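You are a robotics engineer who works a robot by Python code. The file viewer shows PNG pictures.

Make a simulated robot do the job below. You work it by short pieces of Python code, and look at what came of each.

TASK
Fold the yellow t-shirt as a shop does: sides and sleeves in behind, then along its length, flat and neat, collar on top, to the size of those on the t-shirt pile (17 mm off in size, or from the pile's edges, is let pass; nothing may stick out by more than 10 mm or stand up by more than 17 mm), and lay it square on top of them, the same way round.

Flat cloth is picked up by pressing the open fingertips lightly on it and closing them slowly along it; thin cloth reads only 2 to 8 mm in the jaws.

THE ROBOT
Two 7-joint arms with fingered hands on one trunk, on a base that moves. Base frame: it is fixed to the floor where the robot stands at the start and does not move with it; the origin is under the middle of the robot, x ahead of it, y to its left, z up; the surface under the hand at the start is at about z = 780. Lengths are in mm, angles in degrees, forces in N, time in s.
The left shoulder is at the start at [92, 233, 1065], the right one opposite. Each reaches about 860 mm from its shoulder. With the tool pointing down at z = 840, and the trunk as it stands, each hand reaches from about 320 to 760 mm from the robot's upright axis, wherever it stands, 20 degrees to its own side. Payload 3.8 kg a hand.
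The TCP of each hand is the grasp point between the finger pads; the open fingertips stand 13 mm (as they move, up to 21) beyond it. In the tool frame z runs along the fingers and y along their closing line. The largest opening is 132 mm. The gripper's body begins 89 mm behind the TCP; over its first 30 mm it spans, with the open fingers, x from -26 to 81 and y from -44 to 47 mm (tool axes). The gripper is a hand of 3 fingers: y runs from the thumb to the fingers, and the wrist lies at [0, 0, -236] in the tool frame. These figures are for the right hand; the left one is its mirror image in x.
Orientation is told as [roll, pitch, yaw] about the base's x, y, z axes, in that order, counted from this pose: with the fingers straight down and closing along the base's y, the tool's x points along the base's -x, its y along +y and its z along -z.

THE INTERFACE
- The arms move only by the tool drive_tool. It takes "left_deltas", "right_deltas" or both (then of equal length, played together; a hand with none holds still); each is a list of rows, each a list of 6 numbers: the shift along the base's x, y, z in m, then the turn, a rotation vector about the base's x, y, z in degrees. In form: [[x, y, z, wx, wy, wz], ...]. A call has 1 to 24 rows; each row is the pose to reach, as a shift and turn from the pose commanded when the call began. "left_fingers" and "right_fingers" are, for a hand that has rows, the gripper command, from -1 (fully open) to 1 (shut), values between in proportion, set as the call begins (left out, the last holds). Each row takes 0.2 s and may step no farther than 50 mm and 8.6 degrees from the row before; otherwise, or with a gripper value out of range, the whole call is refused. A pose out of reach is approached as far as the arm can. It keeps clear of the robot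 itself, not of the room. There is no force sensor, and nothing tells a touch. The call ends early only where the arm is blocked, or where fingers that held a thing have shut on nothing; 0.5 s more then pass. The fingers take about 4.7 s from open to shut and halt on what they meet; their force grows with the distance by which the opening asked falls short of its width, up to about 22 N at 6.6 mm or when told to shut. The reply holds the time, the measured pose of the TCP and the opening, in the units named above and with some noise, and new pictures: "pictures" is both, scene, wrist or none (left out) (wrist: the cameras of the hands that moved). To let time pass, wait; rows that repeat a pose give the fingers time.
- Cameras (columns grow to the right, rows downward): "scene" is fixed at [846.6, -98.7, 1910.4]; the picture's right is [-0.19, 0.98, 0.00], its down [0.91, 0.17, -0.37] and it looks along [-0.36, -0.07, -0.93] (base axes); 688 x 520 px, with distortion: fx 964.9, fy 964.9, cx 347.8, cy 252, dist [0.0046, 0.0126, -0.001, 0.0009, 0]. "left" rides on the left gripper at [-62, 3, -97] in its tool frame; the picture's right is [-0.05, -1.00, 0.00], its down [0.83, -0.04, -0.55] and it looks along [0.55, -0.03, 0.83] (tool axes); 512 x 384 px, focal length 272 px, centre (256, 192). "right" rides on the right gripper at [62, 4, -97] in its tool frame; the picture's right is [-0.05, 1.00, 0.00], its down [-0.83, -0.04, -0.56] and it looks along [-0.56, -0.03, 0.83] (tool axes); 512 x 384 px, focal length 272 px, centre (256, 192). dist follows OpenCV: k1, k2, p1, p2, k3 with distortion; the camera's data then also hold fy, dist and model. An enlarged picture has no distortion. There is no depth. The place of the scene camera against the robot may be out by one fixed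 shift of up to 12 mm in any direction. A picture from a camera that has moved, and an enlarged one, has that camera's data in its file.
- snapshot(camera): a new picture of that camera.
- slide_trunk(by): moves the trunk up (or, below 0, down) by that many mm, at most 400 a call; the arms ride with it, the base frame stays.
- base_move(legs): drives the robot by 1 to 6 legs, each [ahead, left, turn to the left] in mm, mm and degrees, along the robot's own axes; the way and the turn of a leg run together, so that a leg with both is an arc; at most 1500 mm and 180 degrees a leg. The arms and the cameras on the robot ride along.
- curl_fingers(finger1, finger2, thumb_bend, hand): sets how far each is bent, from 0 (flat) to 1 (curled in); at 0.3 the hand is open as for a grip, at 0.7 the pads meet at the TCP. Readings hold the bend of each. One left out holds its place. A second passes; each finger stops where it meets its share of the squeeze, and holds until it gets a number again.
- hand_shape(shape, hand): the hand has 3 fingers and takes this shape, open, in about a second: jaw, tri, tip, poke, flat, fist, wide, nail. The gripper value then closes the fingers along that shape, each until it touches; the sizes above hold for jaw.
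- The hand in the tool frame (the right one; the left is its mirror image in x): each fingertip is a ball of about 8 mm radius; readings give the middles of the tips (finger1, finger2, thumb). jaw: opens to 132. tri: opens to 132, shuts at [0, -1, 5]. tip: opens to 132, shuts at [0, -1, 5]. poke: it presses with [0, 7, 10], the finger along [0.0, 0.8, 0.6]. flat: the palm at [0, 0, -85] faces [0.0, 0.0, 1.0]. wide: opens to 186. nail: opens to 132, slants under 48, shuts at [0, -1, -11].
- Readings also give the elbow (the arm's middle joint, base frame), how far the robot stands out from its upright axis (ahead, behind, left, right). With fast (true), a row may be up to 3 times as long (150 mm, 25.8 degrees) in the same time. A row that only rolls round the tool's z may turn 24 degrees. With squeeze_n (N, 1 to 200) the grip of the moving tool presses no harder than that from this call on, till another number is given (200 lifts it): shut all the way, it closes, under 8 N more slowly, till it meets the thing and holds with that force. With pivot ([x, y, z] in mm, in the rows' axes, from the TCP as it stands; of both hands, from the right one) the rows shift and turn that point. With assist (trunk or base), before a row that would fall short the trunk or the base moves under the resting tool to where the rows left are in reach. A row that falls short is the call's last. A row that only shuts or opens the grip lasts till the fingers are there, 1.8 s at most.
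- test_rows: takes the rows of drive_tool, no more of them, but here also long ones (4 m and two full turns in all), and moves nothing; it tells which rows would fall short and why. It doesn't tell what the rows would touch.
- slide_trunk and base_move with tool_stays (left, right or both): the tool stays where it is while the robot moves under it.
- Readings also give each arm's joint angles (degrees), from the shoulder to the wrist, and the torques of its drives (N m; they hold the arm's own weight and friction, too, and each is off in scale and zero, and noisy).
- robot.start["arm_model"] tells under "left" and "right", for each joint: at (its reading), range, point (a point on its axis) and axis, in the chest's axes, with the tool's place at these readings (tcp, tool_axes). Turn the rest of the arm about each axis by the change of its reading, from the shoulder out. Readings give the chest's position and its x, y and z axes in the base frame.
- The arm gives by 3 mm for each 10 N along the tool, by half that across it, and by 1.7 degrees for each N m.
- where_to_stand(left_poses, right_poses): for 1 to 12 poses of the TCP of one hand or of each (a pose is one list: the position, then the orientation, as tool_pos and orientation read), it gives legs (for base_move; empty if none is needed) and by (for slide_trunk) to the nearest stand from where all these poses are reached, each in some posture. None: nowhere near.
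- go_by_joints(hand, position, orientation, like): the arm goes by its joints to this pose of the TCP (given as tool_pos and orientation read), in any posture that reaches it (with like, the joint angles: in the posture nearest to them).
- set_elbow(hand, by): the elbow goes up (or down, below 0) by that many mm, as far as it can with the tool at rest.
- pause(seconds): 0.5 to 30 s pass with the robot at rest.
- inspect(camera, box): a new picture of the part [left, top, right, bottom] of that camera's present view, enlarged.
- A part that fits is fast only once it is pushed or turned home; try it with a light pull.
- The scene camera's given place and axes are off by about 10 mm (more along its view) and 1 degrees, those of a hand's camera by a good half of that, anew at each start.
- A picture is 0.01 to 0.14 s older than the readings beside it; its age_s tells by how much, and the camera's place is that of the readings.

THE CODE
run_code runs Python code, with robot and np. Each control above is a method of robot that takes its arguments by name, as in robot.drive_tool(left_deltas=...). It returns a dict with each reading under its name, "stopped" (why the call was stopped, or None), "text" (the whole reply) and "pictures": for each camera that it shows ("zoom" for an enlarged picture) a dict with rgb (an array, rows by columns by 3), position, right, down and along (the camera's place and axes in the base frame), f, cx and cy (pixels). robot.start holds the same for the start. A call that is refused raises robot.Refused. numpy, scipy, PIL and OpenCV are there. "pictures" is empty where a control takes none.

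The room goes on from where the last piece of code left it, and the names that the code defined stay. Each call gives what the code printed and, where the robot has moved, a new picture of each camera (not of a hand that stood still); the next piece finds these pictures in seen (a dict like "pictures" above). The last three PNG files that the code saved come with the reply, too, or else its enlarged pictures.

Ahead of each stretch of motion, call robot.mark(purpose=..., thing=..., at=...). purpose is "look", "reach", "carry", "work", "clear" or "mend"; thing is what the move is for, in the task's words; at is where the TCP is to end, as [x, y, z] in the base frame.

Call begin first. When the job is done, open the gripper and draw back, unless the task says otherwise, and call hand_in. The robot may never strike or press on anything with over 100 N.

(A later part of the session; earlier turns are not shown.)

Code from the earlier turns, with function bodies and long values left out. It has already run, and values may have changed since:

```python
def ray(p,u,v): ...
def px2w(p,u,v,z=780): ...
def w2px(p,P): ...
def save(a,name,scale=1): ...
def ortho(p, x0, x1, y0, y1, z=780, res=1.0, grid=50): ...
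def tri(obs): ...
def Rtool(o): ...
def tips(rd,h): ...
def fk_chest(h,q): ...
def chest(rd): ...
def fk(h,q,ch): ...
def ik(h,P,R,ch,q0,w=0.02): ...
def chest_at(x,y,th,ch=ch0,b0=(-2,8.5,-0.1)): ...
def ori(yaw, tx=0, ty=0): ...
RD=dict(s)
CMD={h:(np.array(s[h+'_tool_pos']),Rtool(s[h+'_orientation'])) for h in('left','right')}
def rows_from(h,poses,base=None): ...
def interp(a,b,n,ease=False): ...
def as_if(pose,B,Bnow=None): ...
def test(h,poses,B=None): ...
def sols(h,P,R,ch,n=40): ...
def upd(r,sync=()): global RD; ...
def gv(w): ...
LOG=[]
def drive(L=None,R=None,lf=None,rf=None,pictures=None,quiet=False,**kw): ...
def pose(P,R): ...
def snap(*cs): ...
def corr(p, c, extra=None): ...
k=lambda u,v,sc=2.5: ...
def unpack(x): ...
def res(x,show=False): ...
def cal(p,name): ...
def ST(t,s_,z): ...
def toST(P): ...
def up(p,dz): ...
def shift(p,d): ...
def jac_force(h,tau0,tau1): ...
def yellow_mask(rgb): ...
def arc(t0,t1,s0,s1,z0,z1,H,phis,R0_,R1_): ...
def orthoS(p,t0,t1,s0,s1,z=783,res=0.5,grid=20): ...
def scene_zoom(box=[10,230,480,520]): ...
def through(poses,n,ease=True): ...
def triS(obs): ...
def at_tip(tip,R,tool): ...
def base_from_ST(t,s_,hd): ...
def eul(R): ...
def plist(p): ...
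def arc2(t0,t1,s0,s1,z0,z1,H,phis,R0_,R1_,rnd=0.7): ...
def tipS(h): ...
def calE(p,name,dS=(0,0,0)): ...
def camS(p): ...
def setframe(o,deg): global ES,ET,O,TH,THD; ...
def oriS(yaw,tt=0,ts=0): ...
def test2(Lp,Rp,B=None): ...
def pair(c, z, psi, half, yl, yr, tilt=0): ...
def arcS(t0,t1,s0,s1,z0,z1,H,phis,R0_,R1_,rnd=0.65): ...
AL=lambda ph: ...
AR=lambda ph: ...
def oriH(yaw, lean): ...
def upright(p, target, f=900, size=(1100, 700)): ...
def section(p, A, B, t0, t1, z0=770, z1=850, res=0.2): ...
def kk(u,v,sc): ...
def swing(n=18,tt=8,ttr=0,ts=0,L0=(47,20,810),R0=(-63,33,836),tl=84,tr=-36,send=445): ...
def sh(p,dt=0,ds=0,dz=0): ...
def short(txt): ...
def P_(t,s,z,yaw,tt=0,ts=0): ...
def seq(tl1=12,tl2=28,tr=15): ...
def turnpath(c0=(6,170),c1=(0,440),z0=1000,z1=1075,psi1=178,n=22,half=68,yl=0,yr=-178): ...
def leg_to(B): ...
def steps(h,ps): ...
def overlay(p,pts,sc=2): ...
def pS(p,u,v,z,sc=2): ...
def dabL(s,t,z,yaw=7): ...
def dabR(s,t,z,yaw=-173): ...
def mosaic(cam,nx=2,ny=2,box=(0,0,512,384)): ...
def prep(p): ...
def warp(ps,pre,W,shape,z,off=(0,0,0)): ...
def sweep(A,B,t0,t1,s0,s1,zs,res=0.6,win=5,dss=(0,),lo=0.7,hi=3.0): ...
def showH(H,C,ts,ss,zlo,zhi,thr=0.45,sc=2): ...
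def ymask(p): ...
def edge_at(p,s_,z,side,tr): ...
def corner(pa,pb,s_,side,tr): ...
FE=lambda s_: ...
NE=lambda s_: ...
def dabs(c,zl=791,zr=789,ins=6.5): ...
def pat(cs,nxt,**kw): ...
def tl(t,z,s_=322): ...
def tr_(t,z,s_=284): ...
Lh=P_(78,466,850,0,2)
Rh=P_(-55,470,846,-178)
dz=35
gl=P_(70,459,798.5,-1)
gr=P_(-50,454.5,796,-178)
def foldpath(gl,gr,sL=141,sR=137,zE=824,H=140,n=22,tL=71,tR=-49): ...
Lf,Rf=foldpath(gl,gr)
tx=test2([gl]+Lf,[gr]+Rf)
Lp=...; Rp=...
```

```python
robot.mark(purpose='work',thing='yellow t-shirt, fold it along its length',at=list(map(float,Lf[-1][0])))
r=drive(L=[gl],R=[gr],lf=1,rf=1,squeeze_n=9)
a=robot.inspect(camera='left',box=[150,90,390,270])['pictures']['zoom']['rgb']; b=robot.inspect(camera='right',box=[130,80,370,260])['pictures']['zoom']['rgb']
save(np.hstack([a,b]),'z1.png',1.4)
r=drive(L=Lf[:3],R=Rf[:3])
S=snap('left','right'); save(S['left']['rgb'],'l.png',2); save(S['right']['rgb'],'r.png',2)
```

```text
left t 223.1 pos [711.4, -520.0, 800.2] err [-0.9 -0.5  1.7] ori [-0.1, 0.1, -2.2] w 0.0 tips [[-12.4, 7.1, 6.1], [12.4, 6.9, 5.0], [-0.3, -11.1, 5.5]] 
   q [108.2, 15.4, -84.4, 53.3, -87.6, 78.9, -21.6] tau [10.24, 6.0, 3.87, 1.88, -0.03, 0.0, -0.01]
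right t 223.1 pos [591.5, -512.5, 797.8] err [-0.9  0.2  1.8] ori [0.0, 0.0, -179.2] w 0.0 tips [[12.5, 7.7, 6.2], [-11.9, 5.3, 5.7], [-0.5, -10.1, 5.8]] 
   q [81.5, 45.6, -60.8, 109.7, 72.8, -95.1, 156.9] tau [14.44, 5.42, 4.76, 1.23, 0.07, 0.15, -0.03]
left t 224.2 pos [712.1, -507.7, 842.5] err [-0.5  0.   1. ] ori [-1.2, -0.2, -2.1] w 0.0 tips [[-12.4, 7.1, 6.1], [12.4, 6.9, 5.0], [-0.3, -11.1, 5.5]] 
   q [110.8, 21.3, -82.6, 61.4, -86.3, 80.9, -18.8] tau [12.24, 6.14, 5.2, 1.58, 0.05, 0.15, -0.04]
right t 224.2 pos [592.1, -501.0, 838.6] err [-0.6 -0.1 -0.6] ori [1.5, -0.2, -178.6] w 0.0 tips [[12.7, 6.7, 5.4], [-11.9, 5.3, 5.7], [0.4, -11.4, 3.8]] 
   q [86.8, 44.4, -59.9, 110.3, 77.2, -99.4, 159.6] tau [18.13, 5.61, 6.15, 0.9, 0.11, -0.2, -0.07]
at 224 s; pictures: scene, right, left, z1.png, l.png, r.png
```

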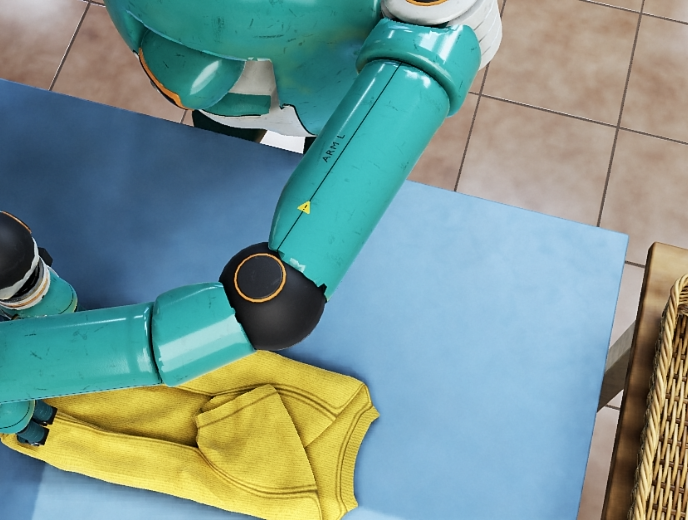

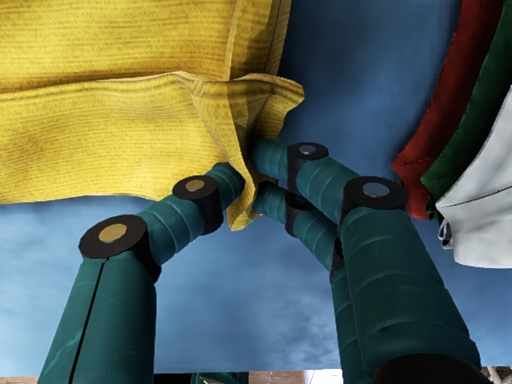

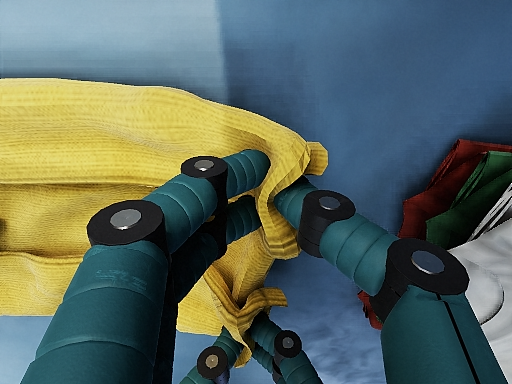

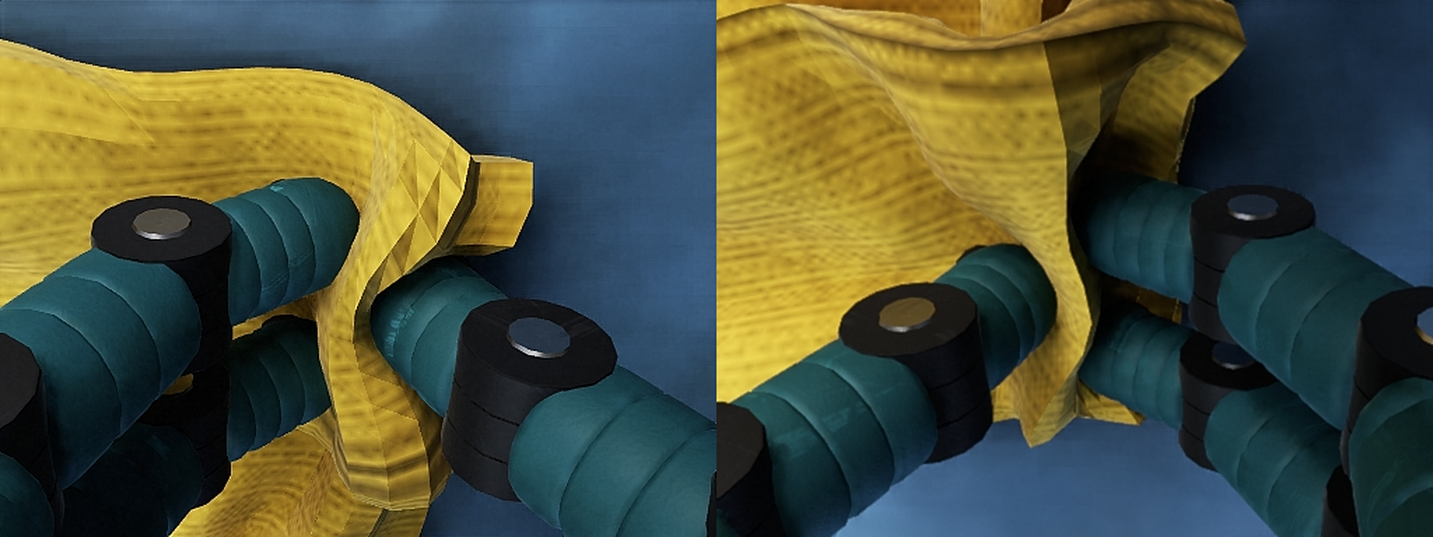

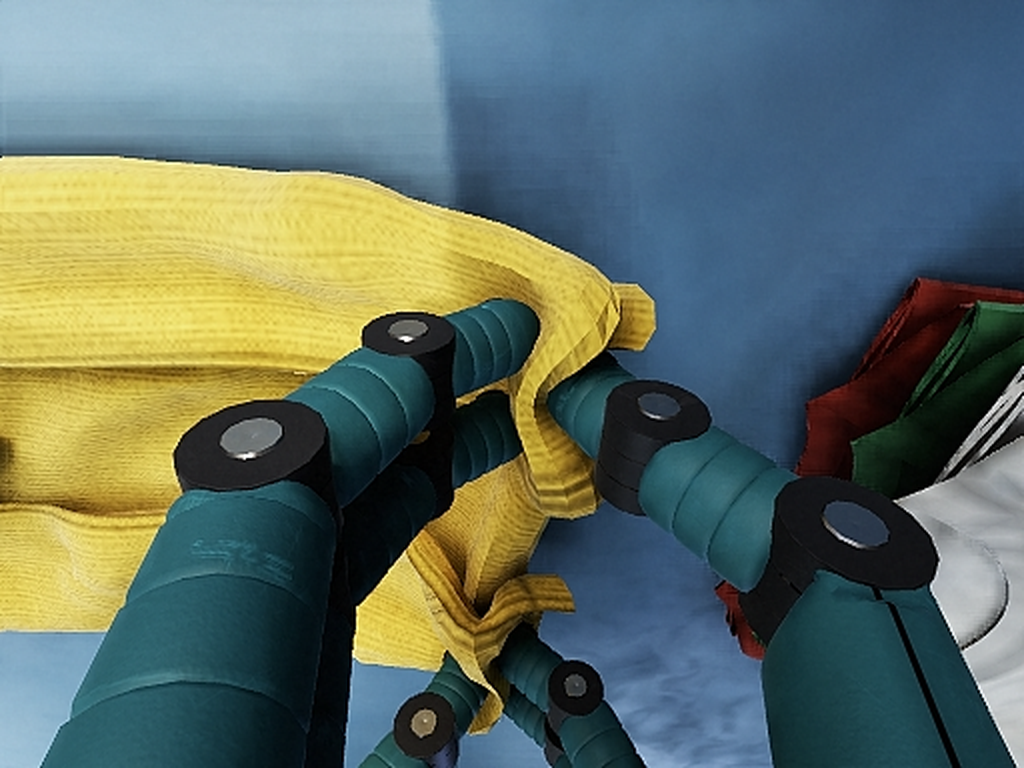

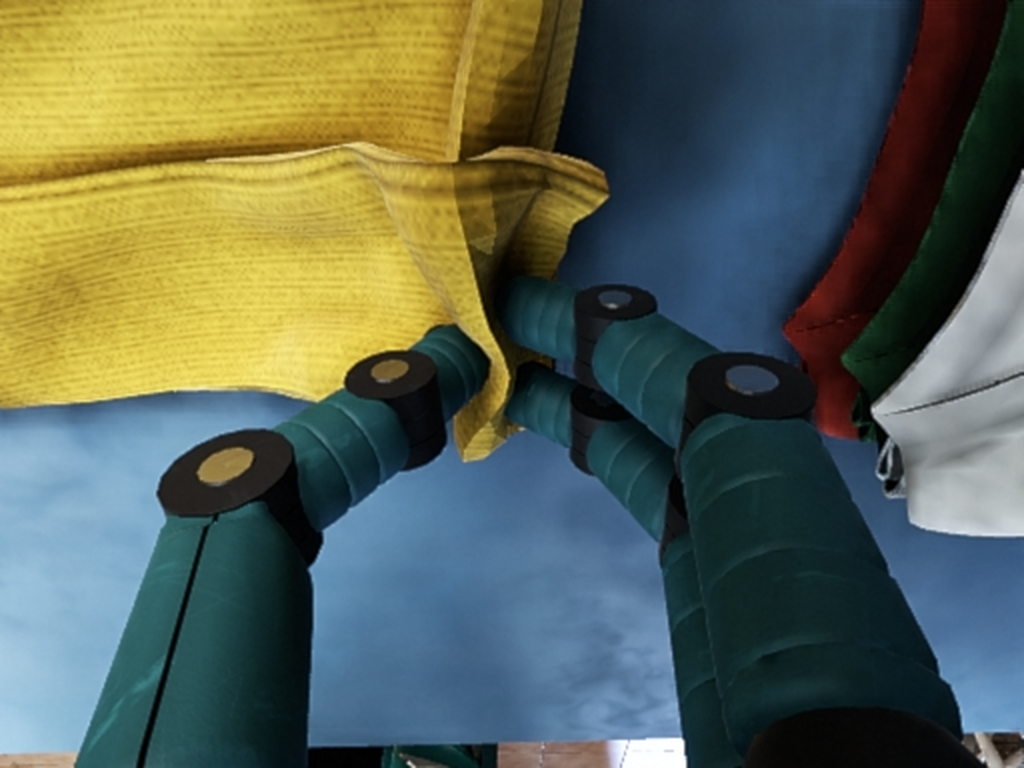

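```python
Lf,Rf=foldpath(gl,gr,sL=149,sR=145,H=136)
print(steps('left',Lf[3:]),steps('right',Rf[3:]))
r=drive(L=Lf[3:],R=Rf[3:])
S=snap('left','right'); PL15=cal(S['left'],'left'); PR15=cal(S['right'],'right'); save(S['left']['rgb'],'l.png',2); save(S['right']['rgb'],'r.png',2)
PS15=scene_zoom([100,280,440,520]); save(orthoS(PS15,-130,140,20,340,z=795,res=0.33),'b.png',1.0)
```

```text
(np.float64(25.172824892017307), np.float64(0.6626599831888422)) (np.float64(25.15058216981105), np.float64(0.6890007694525094))
left t 228.7 pos [718.8, -209.4, 824.3] err [-0.4  0.1  0.3] ori [-11.9, -0.1, -0.4] w 0.0 tips [[-11.7, 6.7, 5.2], [12.4, 6.9, 5.0], [-0.3, -11.1, 5.5]] 
   q [90.4, 74.5, -76.3, 101.9, -84.0, 66.5, -34.2] tau [7.37, 9.39, 5.93, 2.96, 0.17, -0.04, -0.02]
right t 228.7 pos [598.9, -203.1, 823.5] err [-0.4  0.1 -0.5] ori [12.3, -1.1, -175.5] w 0.0 tips [[12.7, 6.7, 5.4], [-11.9, 5.3, 5.7], [0.1, -10.0, 4.2]] 
   q [115.5, -13.4, -80.1, 45.0, 86.1, -94.0, 157.4] tau [17.71, 6.27, 3.92, -0.71, 0.03, -0.43, -0.01]
at 229 s; pictures: scene, right, left, l.png, r.png, b.png
```

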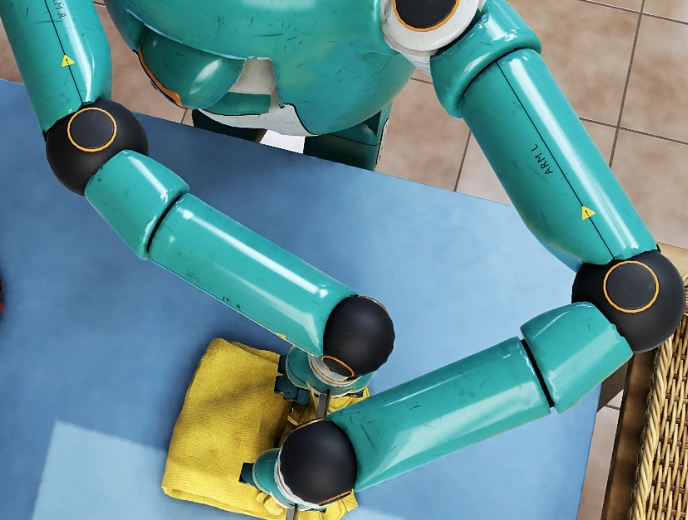

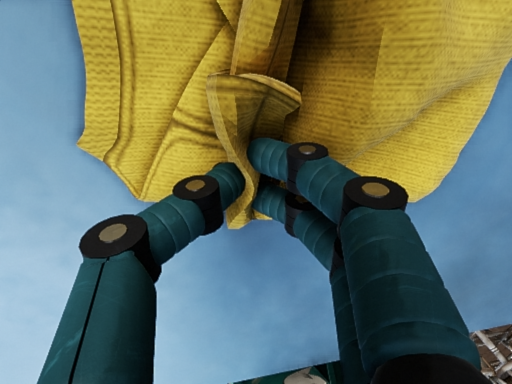

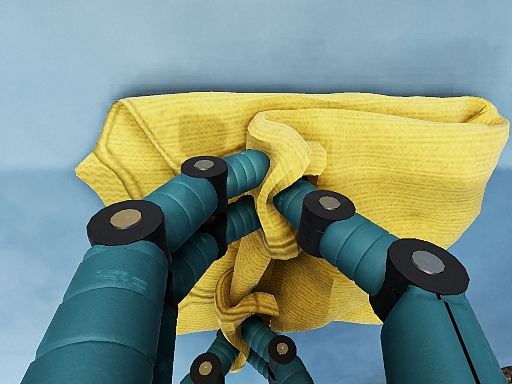

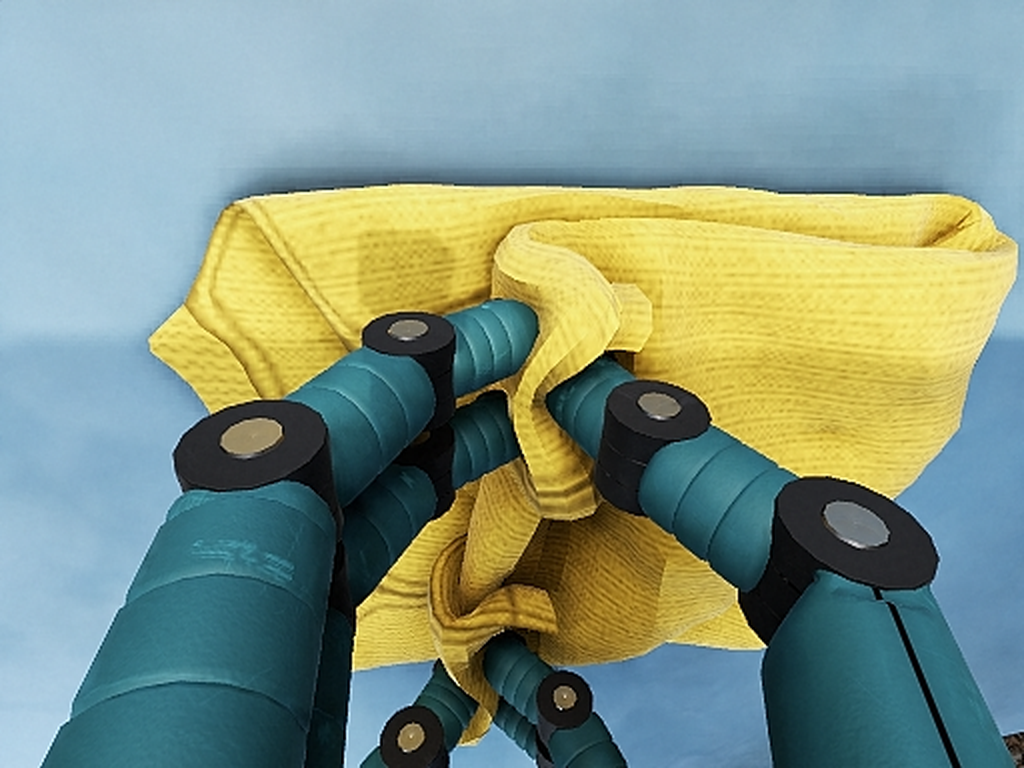

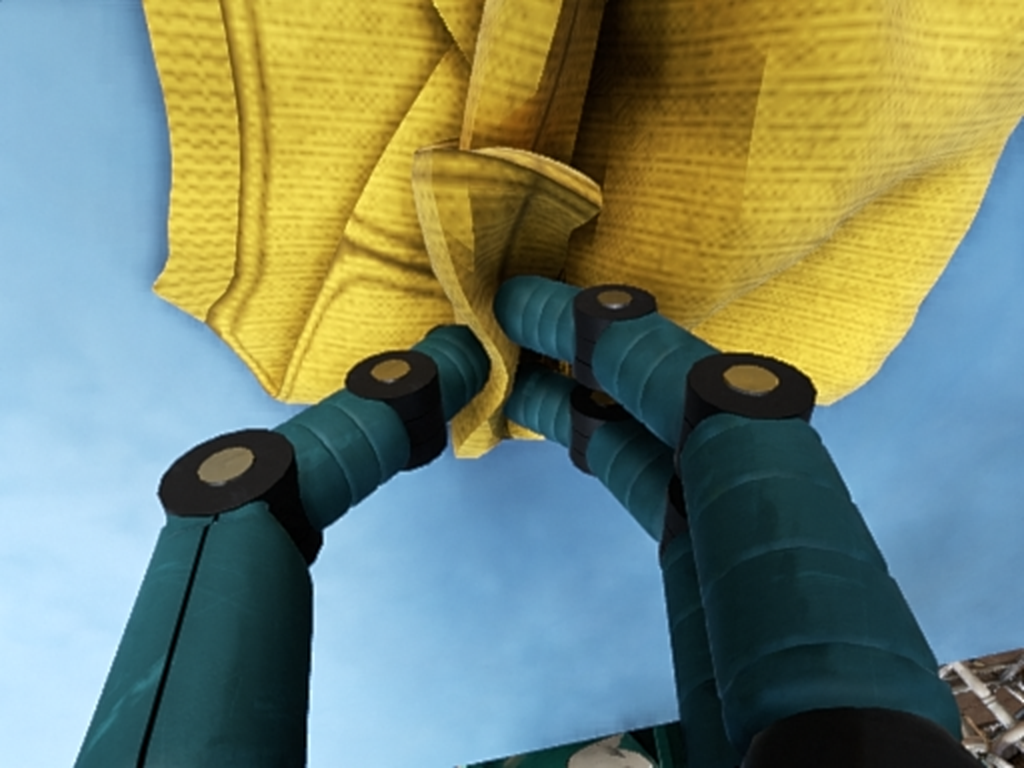

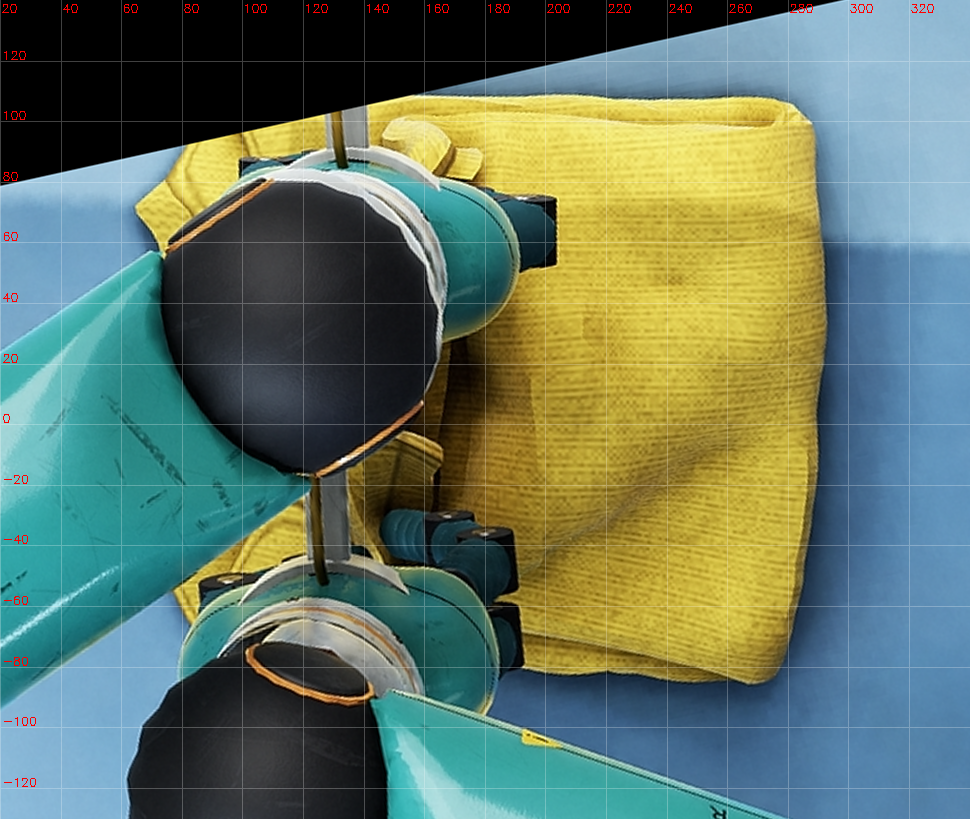

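```python
tl0=tipS('left')[2]; tr0=(tipS('right')[0]+tipS('right')[1])/2; print(tl0,tr0)
n=13; Lp=[];Rp=[]
for i in range(1,n+1):
    u=i/n; w=min(64,max(0,(i-1.5)*5.6))
    Lp.append(at_tip(ST(tl0[0],tl0[1]+3*min(1,i/3),tl0[2]),oriS(1,0,12-16*u),[0,-max(11.1,w/2+8.5),5]))
    Rp.append(at_tip(ST(tr0[0],tr0[1]+5*min(1,i/3),tr0[2]),oriS(-174,0,12-16*u),[0,max(6+w/2*1.2,0) if w<25 else w/2+8.5,5.3]))
tx=test2(Lp,Rp); print(short(tx))
if 'every row' in tx:
    robot.mark(purpose='work',thing='hem of the yellow t-shirt, lay it down',at=list(map(float,Lp[-1][0])))
    r=drive(L=Lp,R=Rp,lf=gv(64),rf=gv(64))
    print(tipS('left'),tipS('right'))
    S=snap('left','right'); PL16=cal(S['left'],'left'); PR16=cal(S['right'],'right'); save(S['left']['rgb'],'l.png',2); save(S['right']['rgb'],'r.png',2)
    PS16=scene_zoom([100,280,440,520]); save(orthoS(PS16,-130,140,20,340,z=795,res=0.33),'b.png',1.0)
```

```text
[ 71. 161. 821.] [-48.5 151.5 819. ]
every row is in reach
left t 231.8 pos [718.3, -184.5, 829.7] err [-0.7 -0.   0.9] ori [3.9, -0.3, -0.1] w 63.7 tips [[-11.9, 39.7, 5.3], [12.7, 39.9, 4.8], [-0.3, -40.6, 3.8]] 
   q [98.1, 70.3, -82.8, 101.8, -90.7, 78.9, -26.3] tau [8.8, 7.9, 5.98, 2.41, -0.12, 0.11, -0.03]
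right t 231.8 pos [595.2, -174.5, 827.1] err [-0.9  0.4  0. ] ori [-3.6, 0.4, -175.4] w 63.4 tips [[11.9, 38.9, 4.6], [-11.6, 40.3, 4.5], [0.0, -40.7, 4.0]] 
   q [111.8, -4.1, -77.0, 61.1, 85.7, -81.9, 163.4] tau [17.33, 6.22, 5.35, -0.11, 0.05, 0.07, -0.01]
[array([ 81.,  84., 827.]), array([ 56.,  84., 828.]), array([ 71., 164., 823.])] [array([-38., 153., 820.]), array([-61., 157., 820.]), array([-58.,  76., 826.])]
at 232 s; pictures: scene, right, left, l.png, r.png, b.png
```

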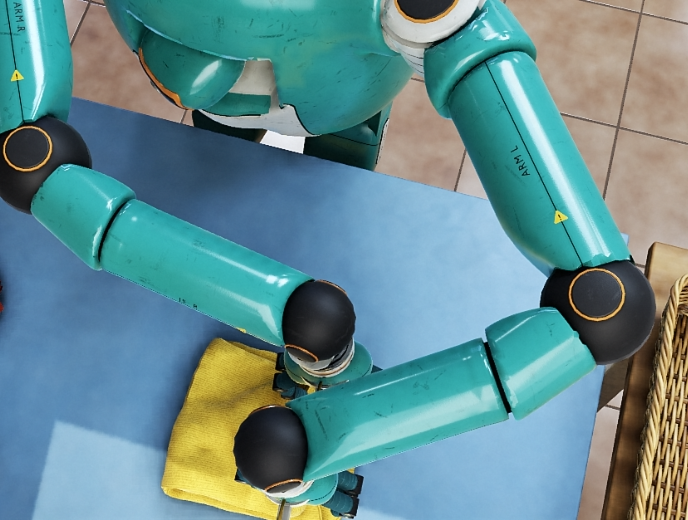

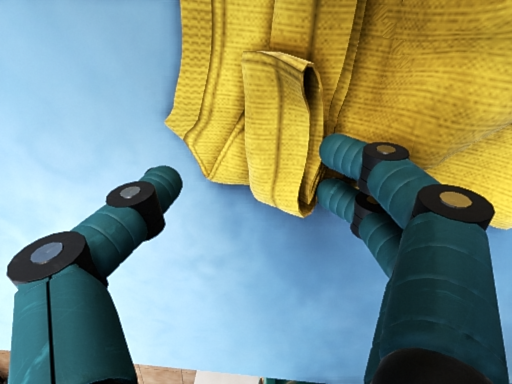

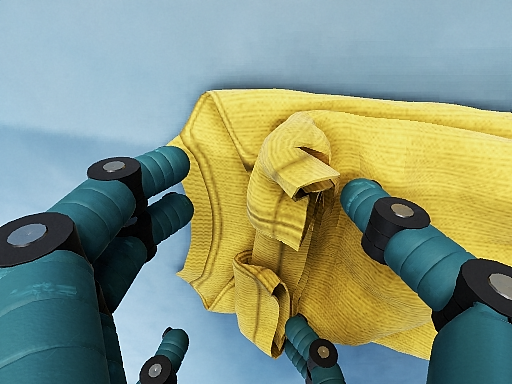

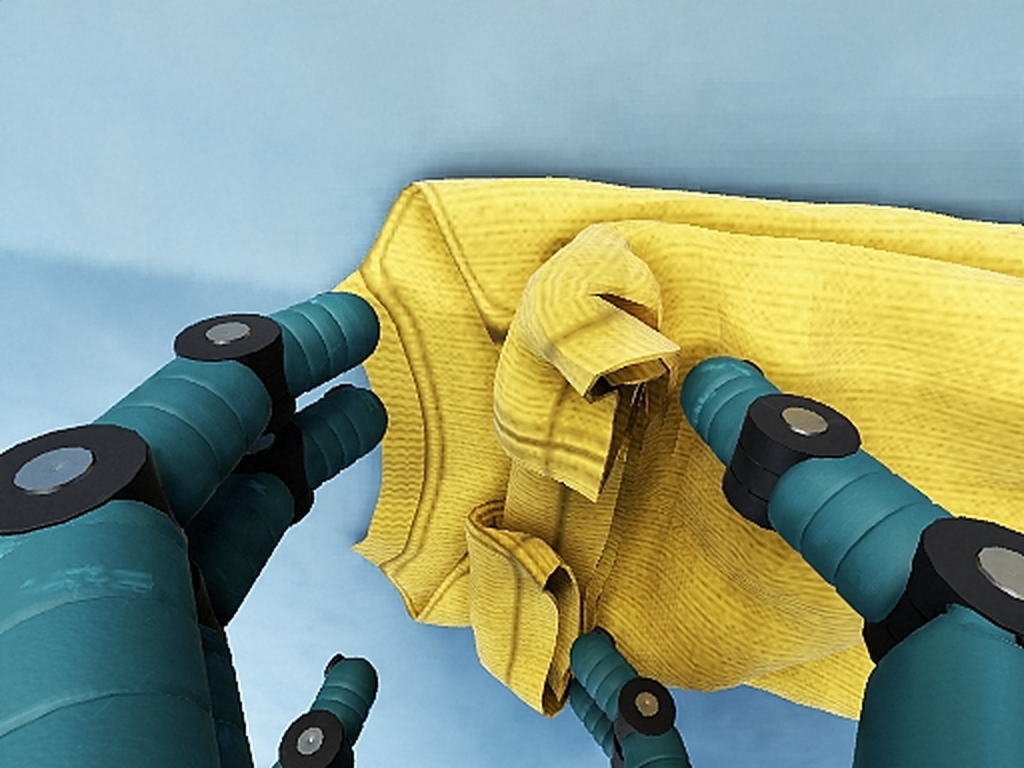

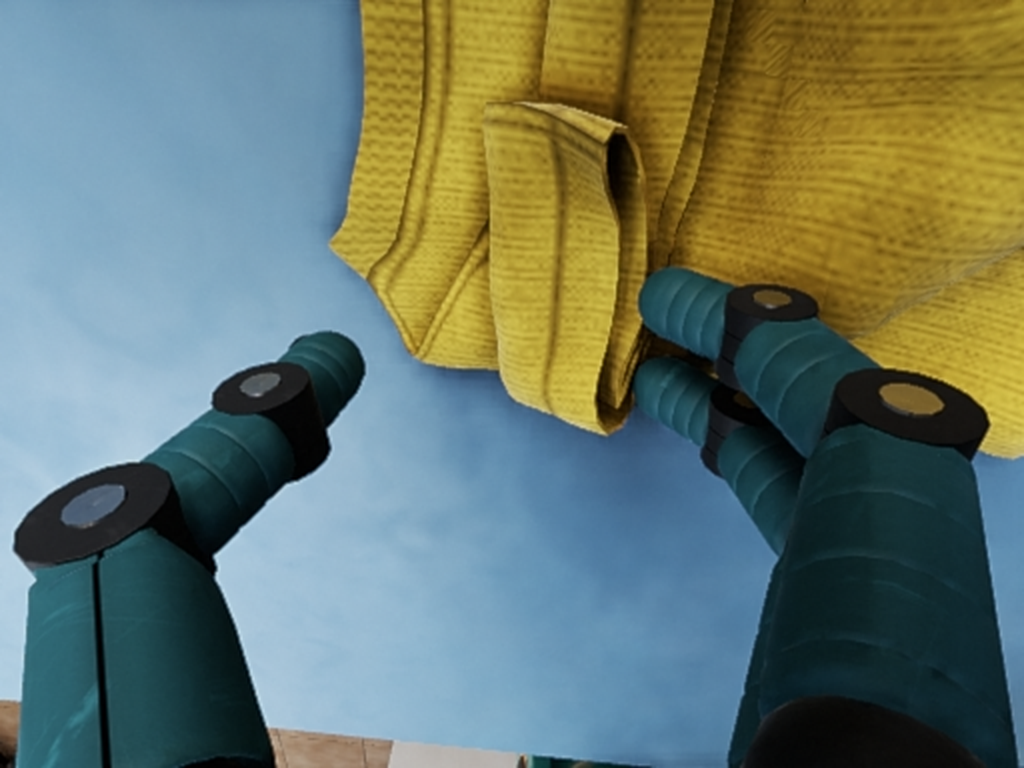

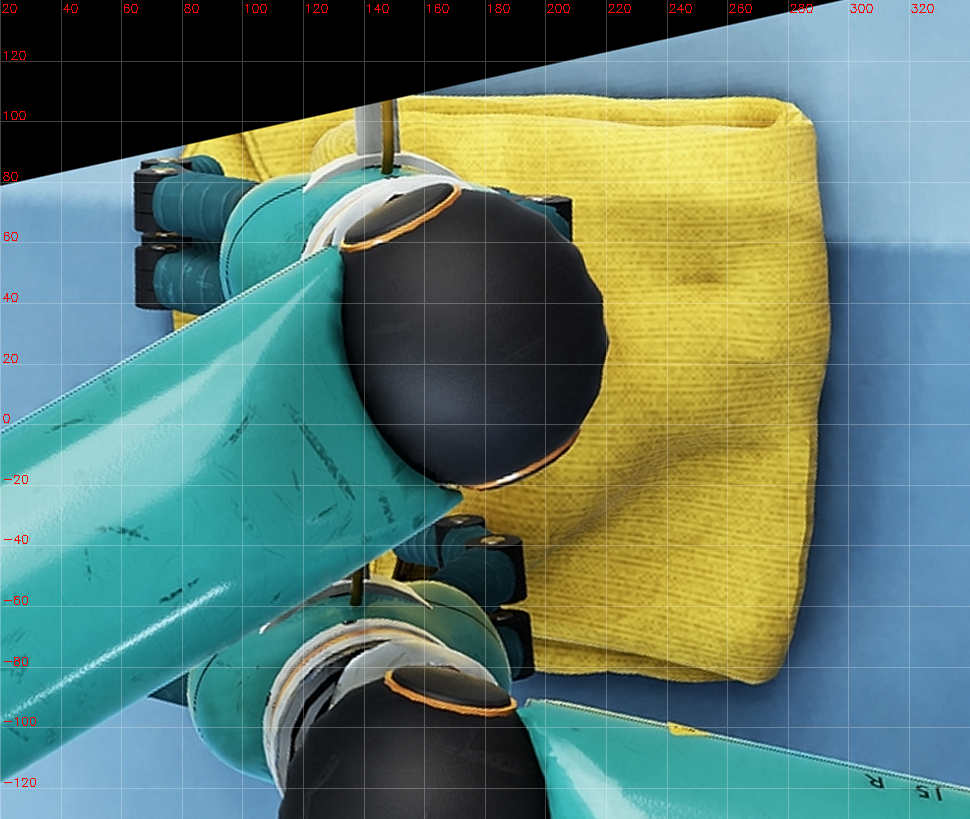

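```python
print(RD['time_s'],tipS('left'),tipS('right'))
TL=[-0.3,-40.6,4]; TR=[0,39.6,4.6]; RkL=oriS(1,0,-5); RkR=oriS(-174,0,-5)
Lp=through([CMD['left'],at_tip(ST(71,163,813),RkL,TL),at_tip(ST(72,148,809),RkL,TL),at_tip(ST(73,122,807),RkL,TL)],9)
Rp=through([CMD['right'],at_tip(ST(-50,157,811),RkR,TR),at_tip(ST(-51,143,807),RkR,TR),at_tip(ST(-52,117,805),RkR,TR)],9)
tx=test2(Lp,Rp); print(short(tx))
if 'every row' in tx:
    robot.mark(purpose='work',thing='hem of the yellow t-shirt, stroke it flat',at=list(map(float,Lp[-1][0])))
    r=drive(L=Lp,R=Rp)
    print(tipS('left'),tipS('right'))
    S=snap('left','right'); PL17=cal(S['left'],'left'); PR17=cal(S['right'],'right'); save(S['left']['rgb'],'l.png',2); save(S['right']['rgb'],'r.png',2)
    PS17=scene_zoom([100,280,440,520]); save(orthoS(PS17,-130,140,20,340,z=795,res=0.33),'b.png',1.0)
```

```text
231.8 [array([ 81.,  84., 827.]), array([ 56.,  84., 828.]), array([ 71., 164., 823.])] [array([-38., 153., 820.]), array([-61., 157., 820.]), array([-58.,  76., 826.])]
every row is in reach
left t 234.1 pos [721.1, -142.5, 815.1] err [-0.4 -0.   0.6] ori [4.9, -0.2, -0.1] w 63.7 tips [[-11.9, 39.7, 5.3], [12.7, 39.9, 4.8], [-0.3, -40.6, 3.8]] 
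   q [95.2, 74.4, -83.2, 101.5, -91.8, 77.3, -30.9] tau [8.72, 7.75, 5.21, 2.08, -0.07, 0.22, -0.05]
right t 234.1 pos [592.4, -136.2, 812.6] err [-1.1  0.1 -0.4] ori [-4.6, 0.6, -175.3] w 63.7 tips [[11.9, 40.2, 5.0], [-11.6, 40.3, 4.5], [0.0, -40.7, 4.0]] 
   q [112.0, -12.5, -76.3, 49.0, 84.6, -80.1, 159.5] tau [17.85, 6.03, 4.73, 0.31, -0.08, 0.05, 0.01]
[array([ 83.,  42., 813.]), array([ 58.,  42., 814.]), array([ 73., 122., 808.])] [array([-41., 116., 805.]), array([-65., 119., 805.]), array([-61.,  37., 812.])]
at 234 s; pictures: scene, right, left, l.png, r.png, b.png
```

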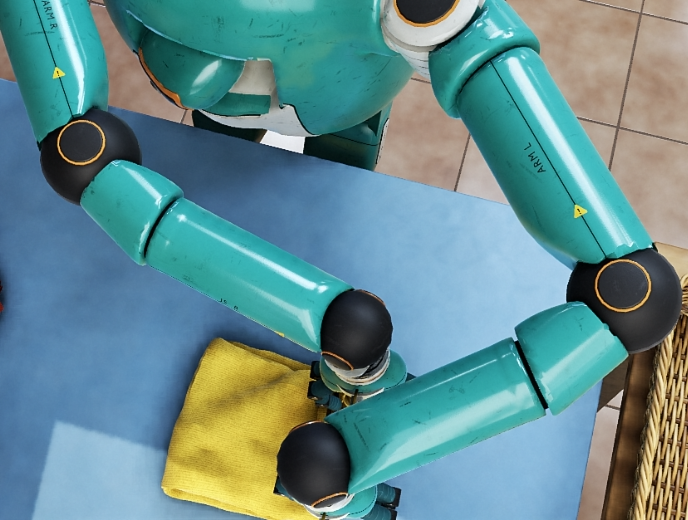

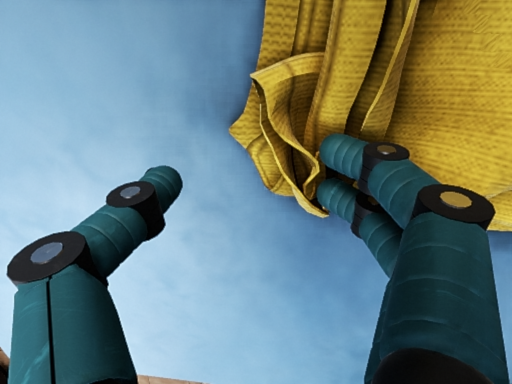

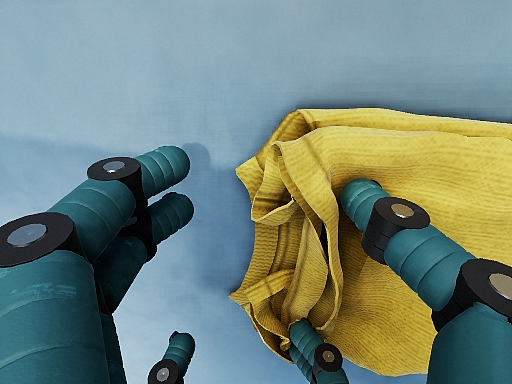

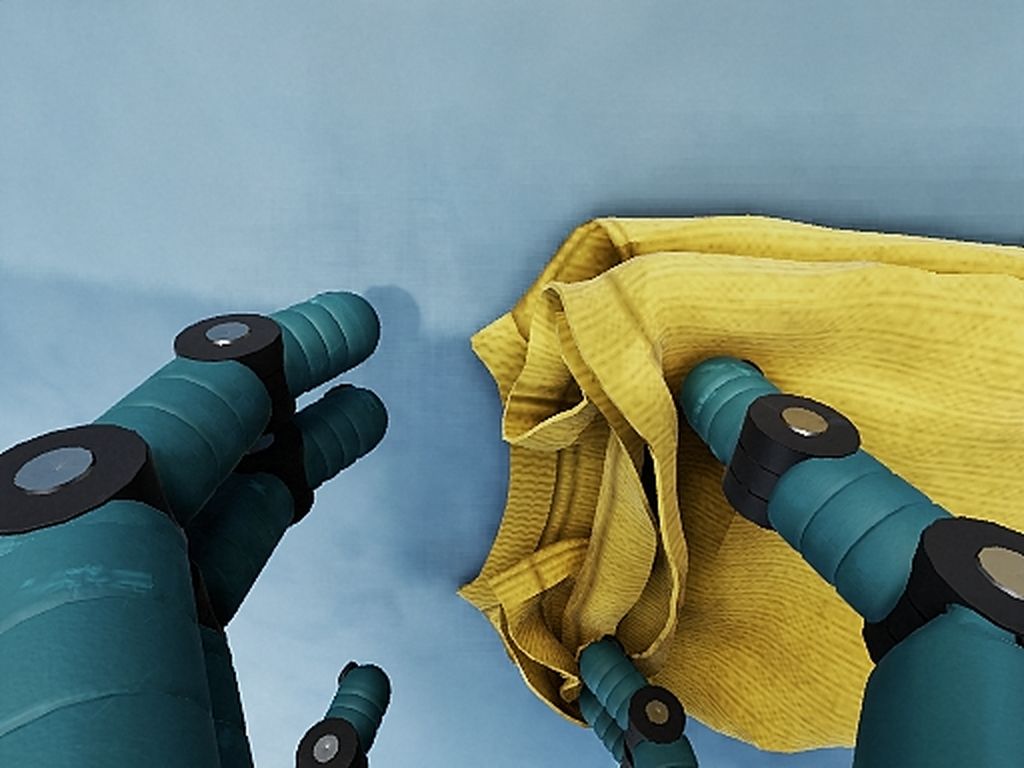

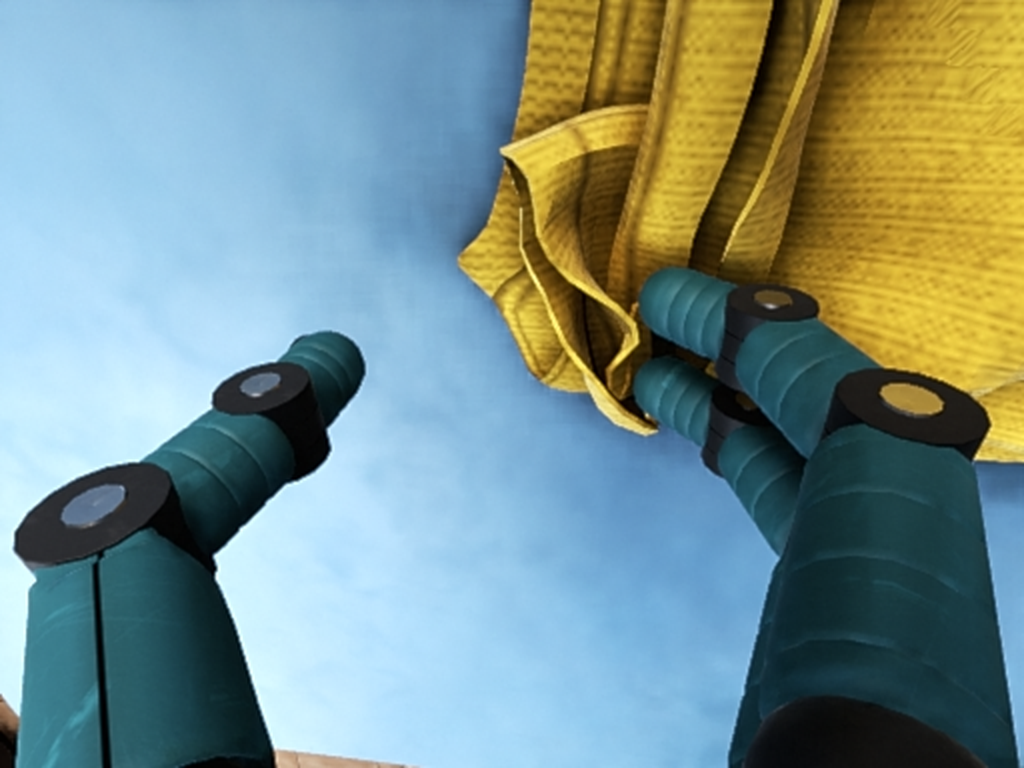

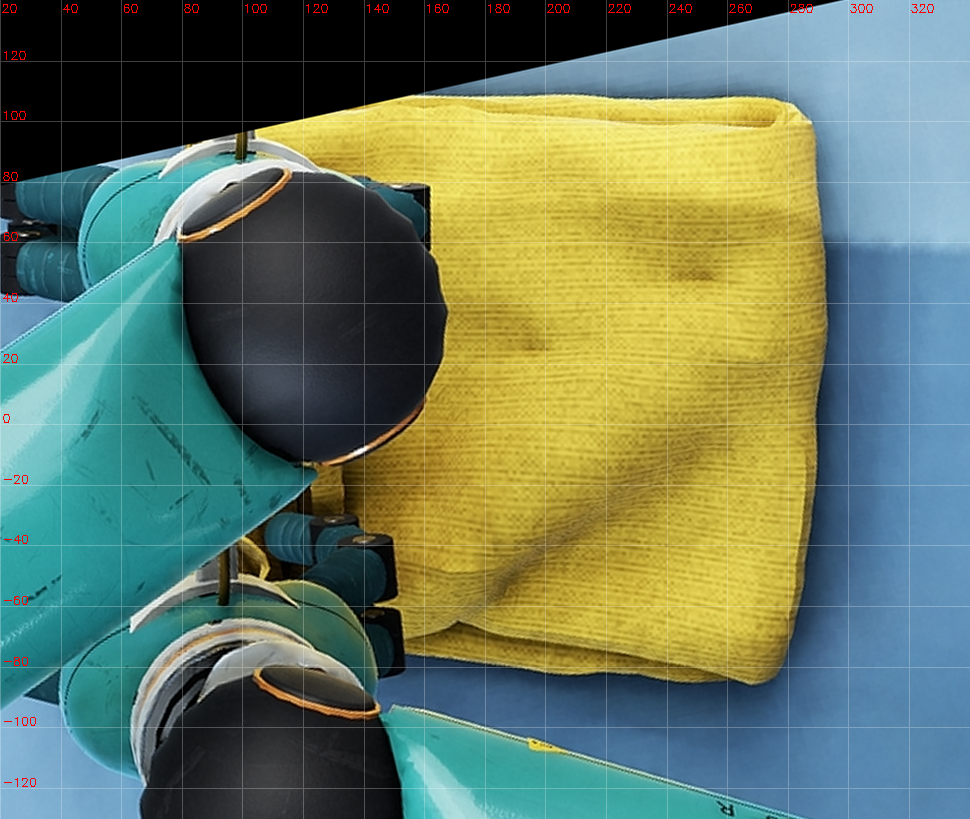

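```python
Lp=through([CMD['left'],at_tip(ST(73,108,806),RkL,TL),at_tip(ST(73,98,804),RkL,TL)],7)
Rp=through([CMD['right'],at_tip(ST(-52,103,803),RkR,TR),at_tip(ST(-52,90,801),RkR,TR)],7)
tx=test2(Lp,Rp); print(short(tx))
if 'every row' in tx:
    r=drive(L=Lp,R=Rp)
    print(tipS('left'),tipS('right'))
    S=snap('left','right'); PL18=cal(S['left'],'left'); PR18=cal(S['right'],'right')
    a=robot.inspect(camera='left',box=[180,70,460,384])['pictures']['zoom']['rgb']; b=robot.inspect(camera='right',box=[200,0,512,240])['pictures']['zoom']['rgb']
    save(a,'l.png',2); save(b,'r.png',2)
    PS18=scene_zoom([100,280,440,520]); save(orthoS(PS18,-130,140,20,340,z=795,res=0.33),'b.png',1.0)
```

```text
every row is in reach
left t 235.8 pos [721.2, -118.9, 812.2] err [-0.8 -0.4  0.7] ori [4.9, -0.2, -0.1] w 63.7 tips [[-11.9, 39.7, 5.3], [12.7, 39.9, 4.8], [-0.3, -40.6, 3.8]] 
   q [93.7, 77.3, -83.1, 101.6, -91.7, 76.2, -33.7] tau [7.56, 8.61, 5.77, 1.75, -0.19, 0.12, -0.02]
right t 235.8 pos [592.7, -109.3, 808.3] err [-1.3 -0.  -0.7] ori [-4.6, 0.5, -175.3] w 63.7 tips [[11.9, 40.2, 5.0], [-11.6, 40.3, 4.5], [0.0, -40.7, 4.0]] 
   q [114.0, -21.1, -74.6, 34.0, 85.1, -79.5, 153.2] tau [16.66, 5.85, 3.59, 0.68, 0.04, 0.13, -0.03]
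[array([ 82.,  18., 810.]), array([ 58.,  18., 811.]), array([ 72.,  98., 805.])] [array([-42.,  89., 800.]), array([-65.,  92., 800.]), array([-62.,  11., 808.])]
at 236 s; pictures: scene, right, left, l.png, r.png, b.png
```

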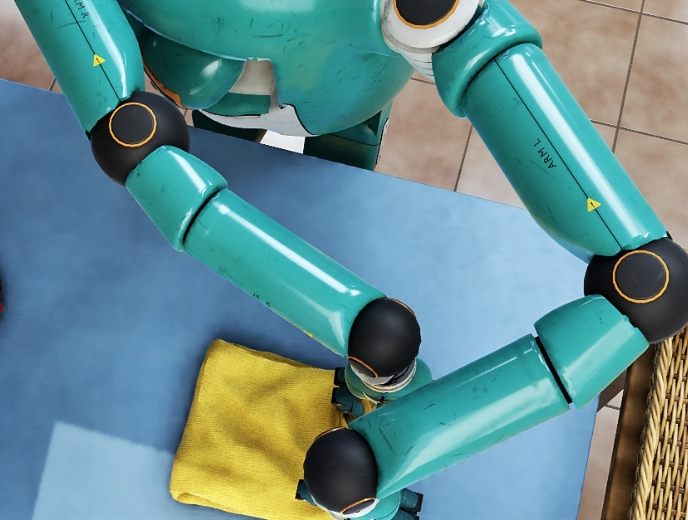

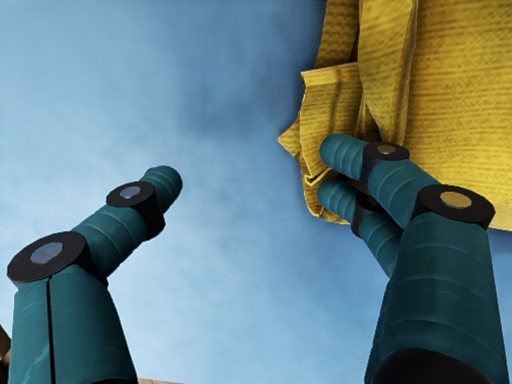

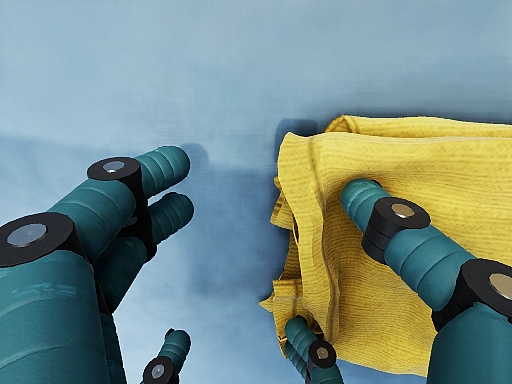

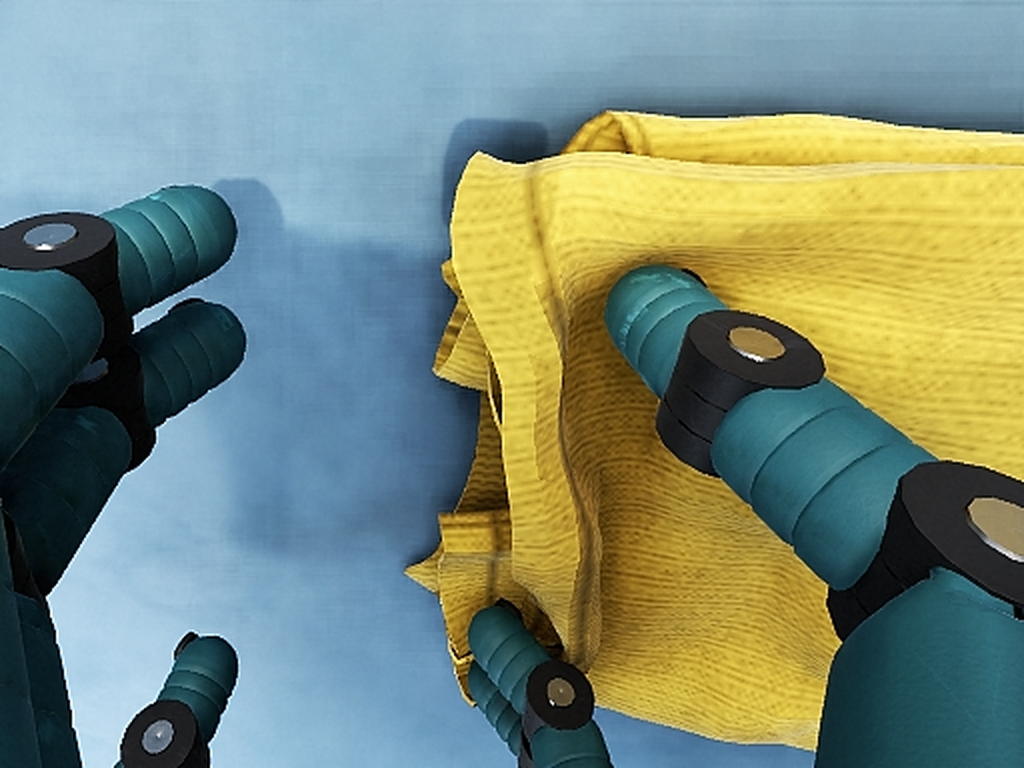

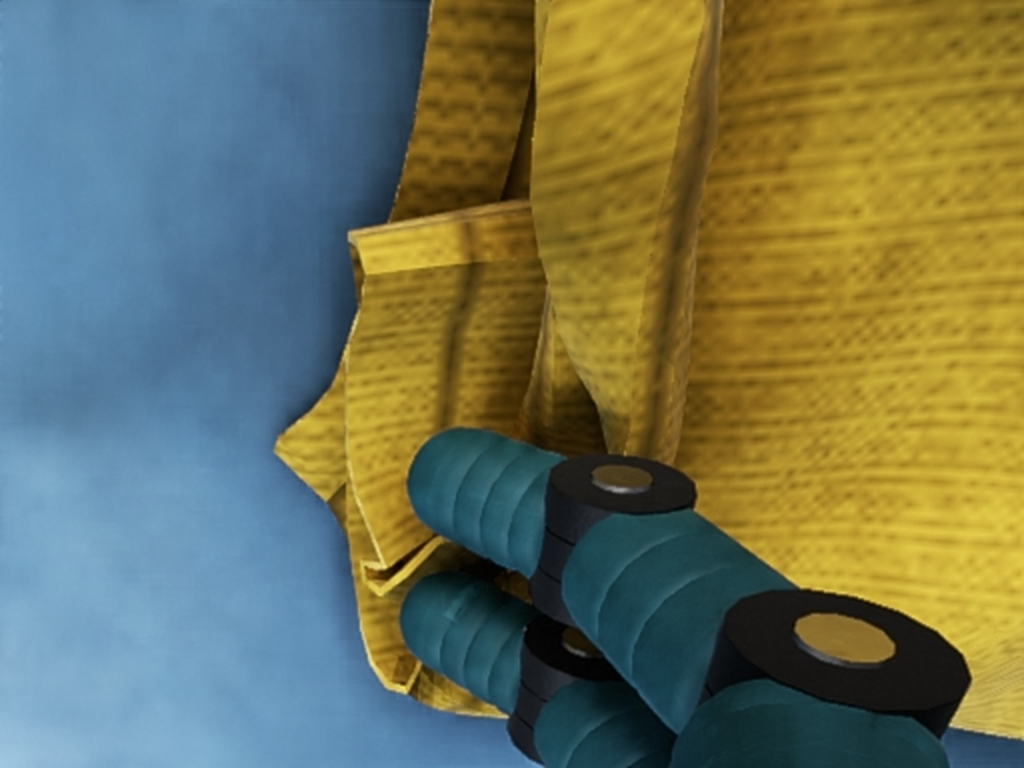

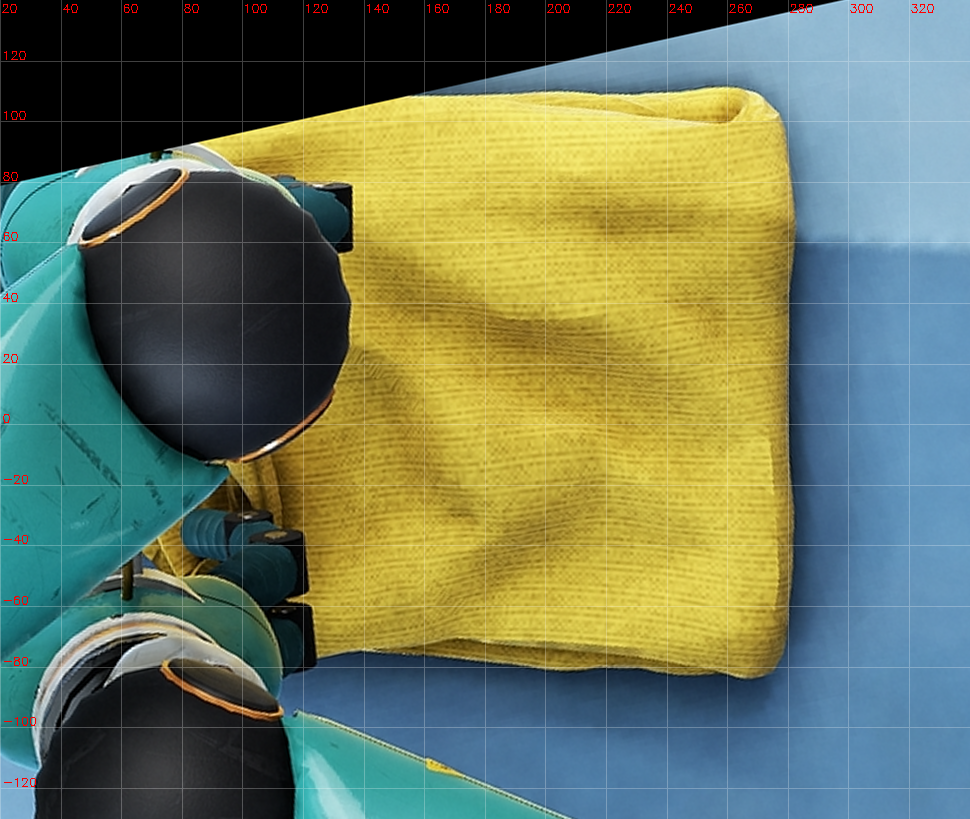

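```python
Rp=[up(CMD['right'],d) for d in (3,8,14,20,25)]
tx=test('right',Rp); print(short(tx))
if 'every row' in tx:
    robot.mark(purpose='clear',thing='near hem corner of the yellow t-shirt',at=list(map(float,Rp[-1][0])))
    r=drive(R=Rp)
    print(tipS('right'))
    S=snap('left','right'); PL19=cal(S['left'],'left'); PR19=cal(S['right'],'right')
    zl19=cal(robot.inspect(camera='left',box=[230,230,420,384])['pictures']['zoom'],'left'); zr19=cal(robot.inspect(camera='right',box=[240,20,480,230])['pictures']['zoom'],'right')
    save(zl19['rgb'],'l.png',2); save(zr19['rgb'],'r.png',2)
```

```text
every row is in reach
right fingertips at the last pose, as now bent (base frame): [[609.0, -147.0, 825.0], [585.0, -149.0, 825.0], [590.0, -68.0, 833.0]]
right t 237.1 pos [593.3, -109.4, 833.9] err [-0.7 -0.1 -0.1] ori [-4.6, 0.5, -175.3] w 63.7 tips [[11.9, 40.2, 5.0], [-11.6, 40.3, 4.5], [0.0, -40.7, 4.0]] 
   q [116.3, -19.5, -72.5, 36.5, 85.5, -81.8, 154.5] tau [16.41, 6.53, 3.61, -0.17, 0.07, -0.02, -0.06]
[array([-41.,  90., 826.]), array([-64.,  92., 826.]), array([-61.,  11., 833.])]
at 237 s; pictures: scene, right, l.png, r.png
```

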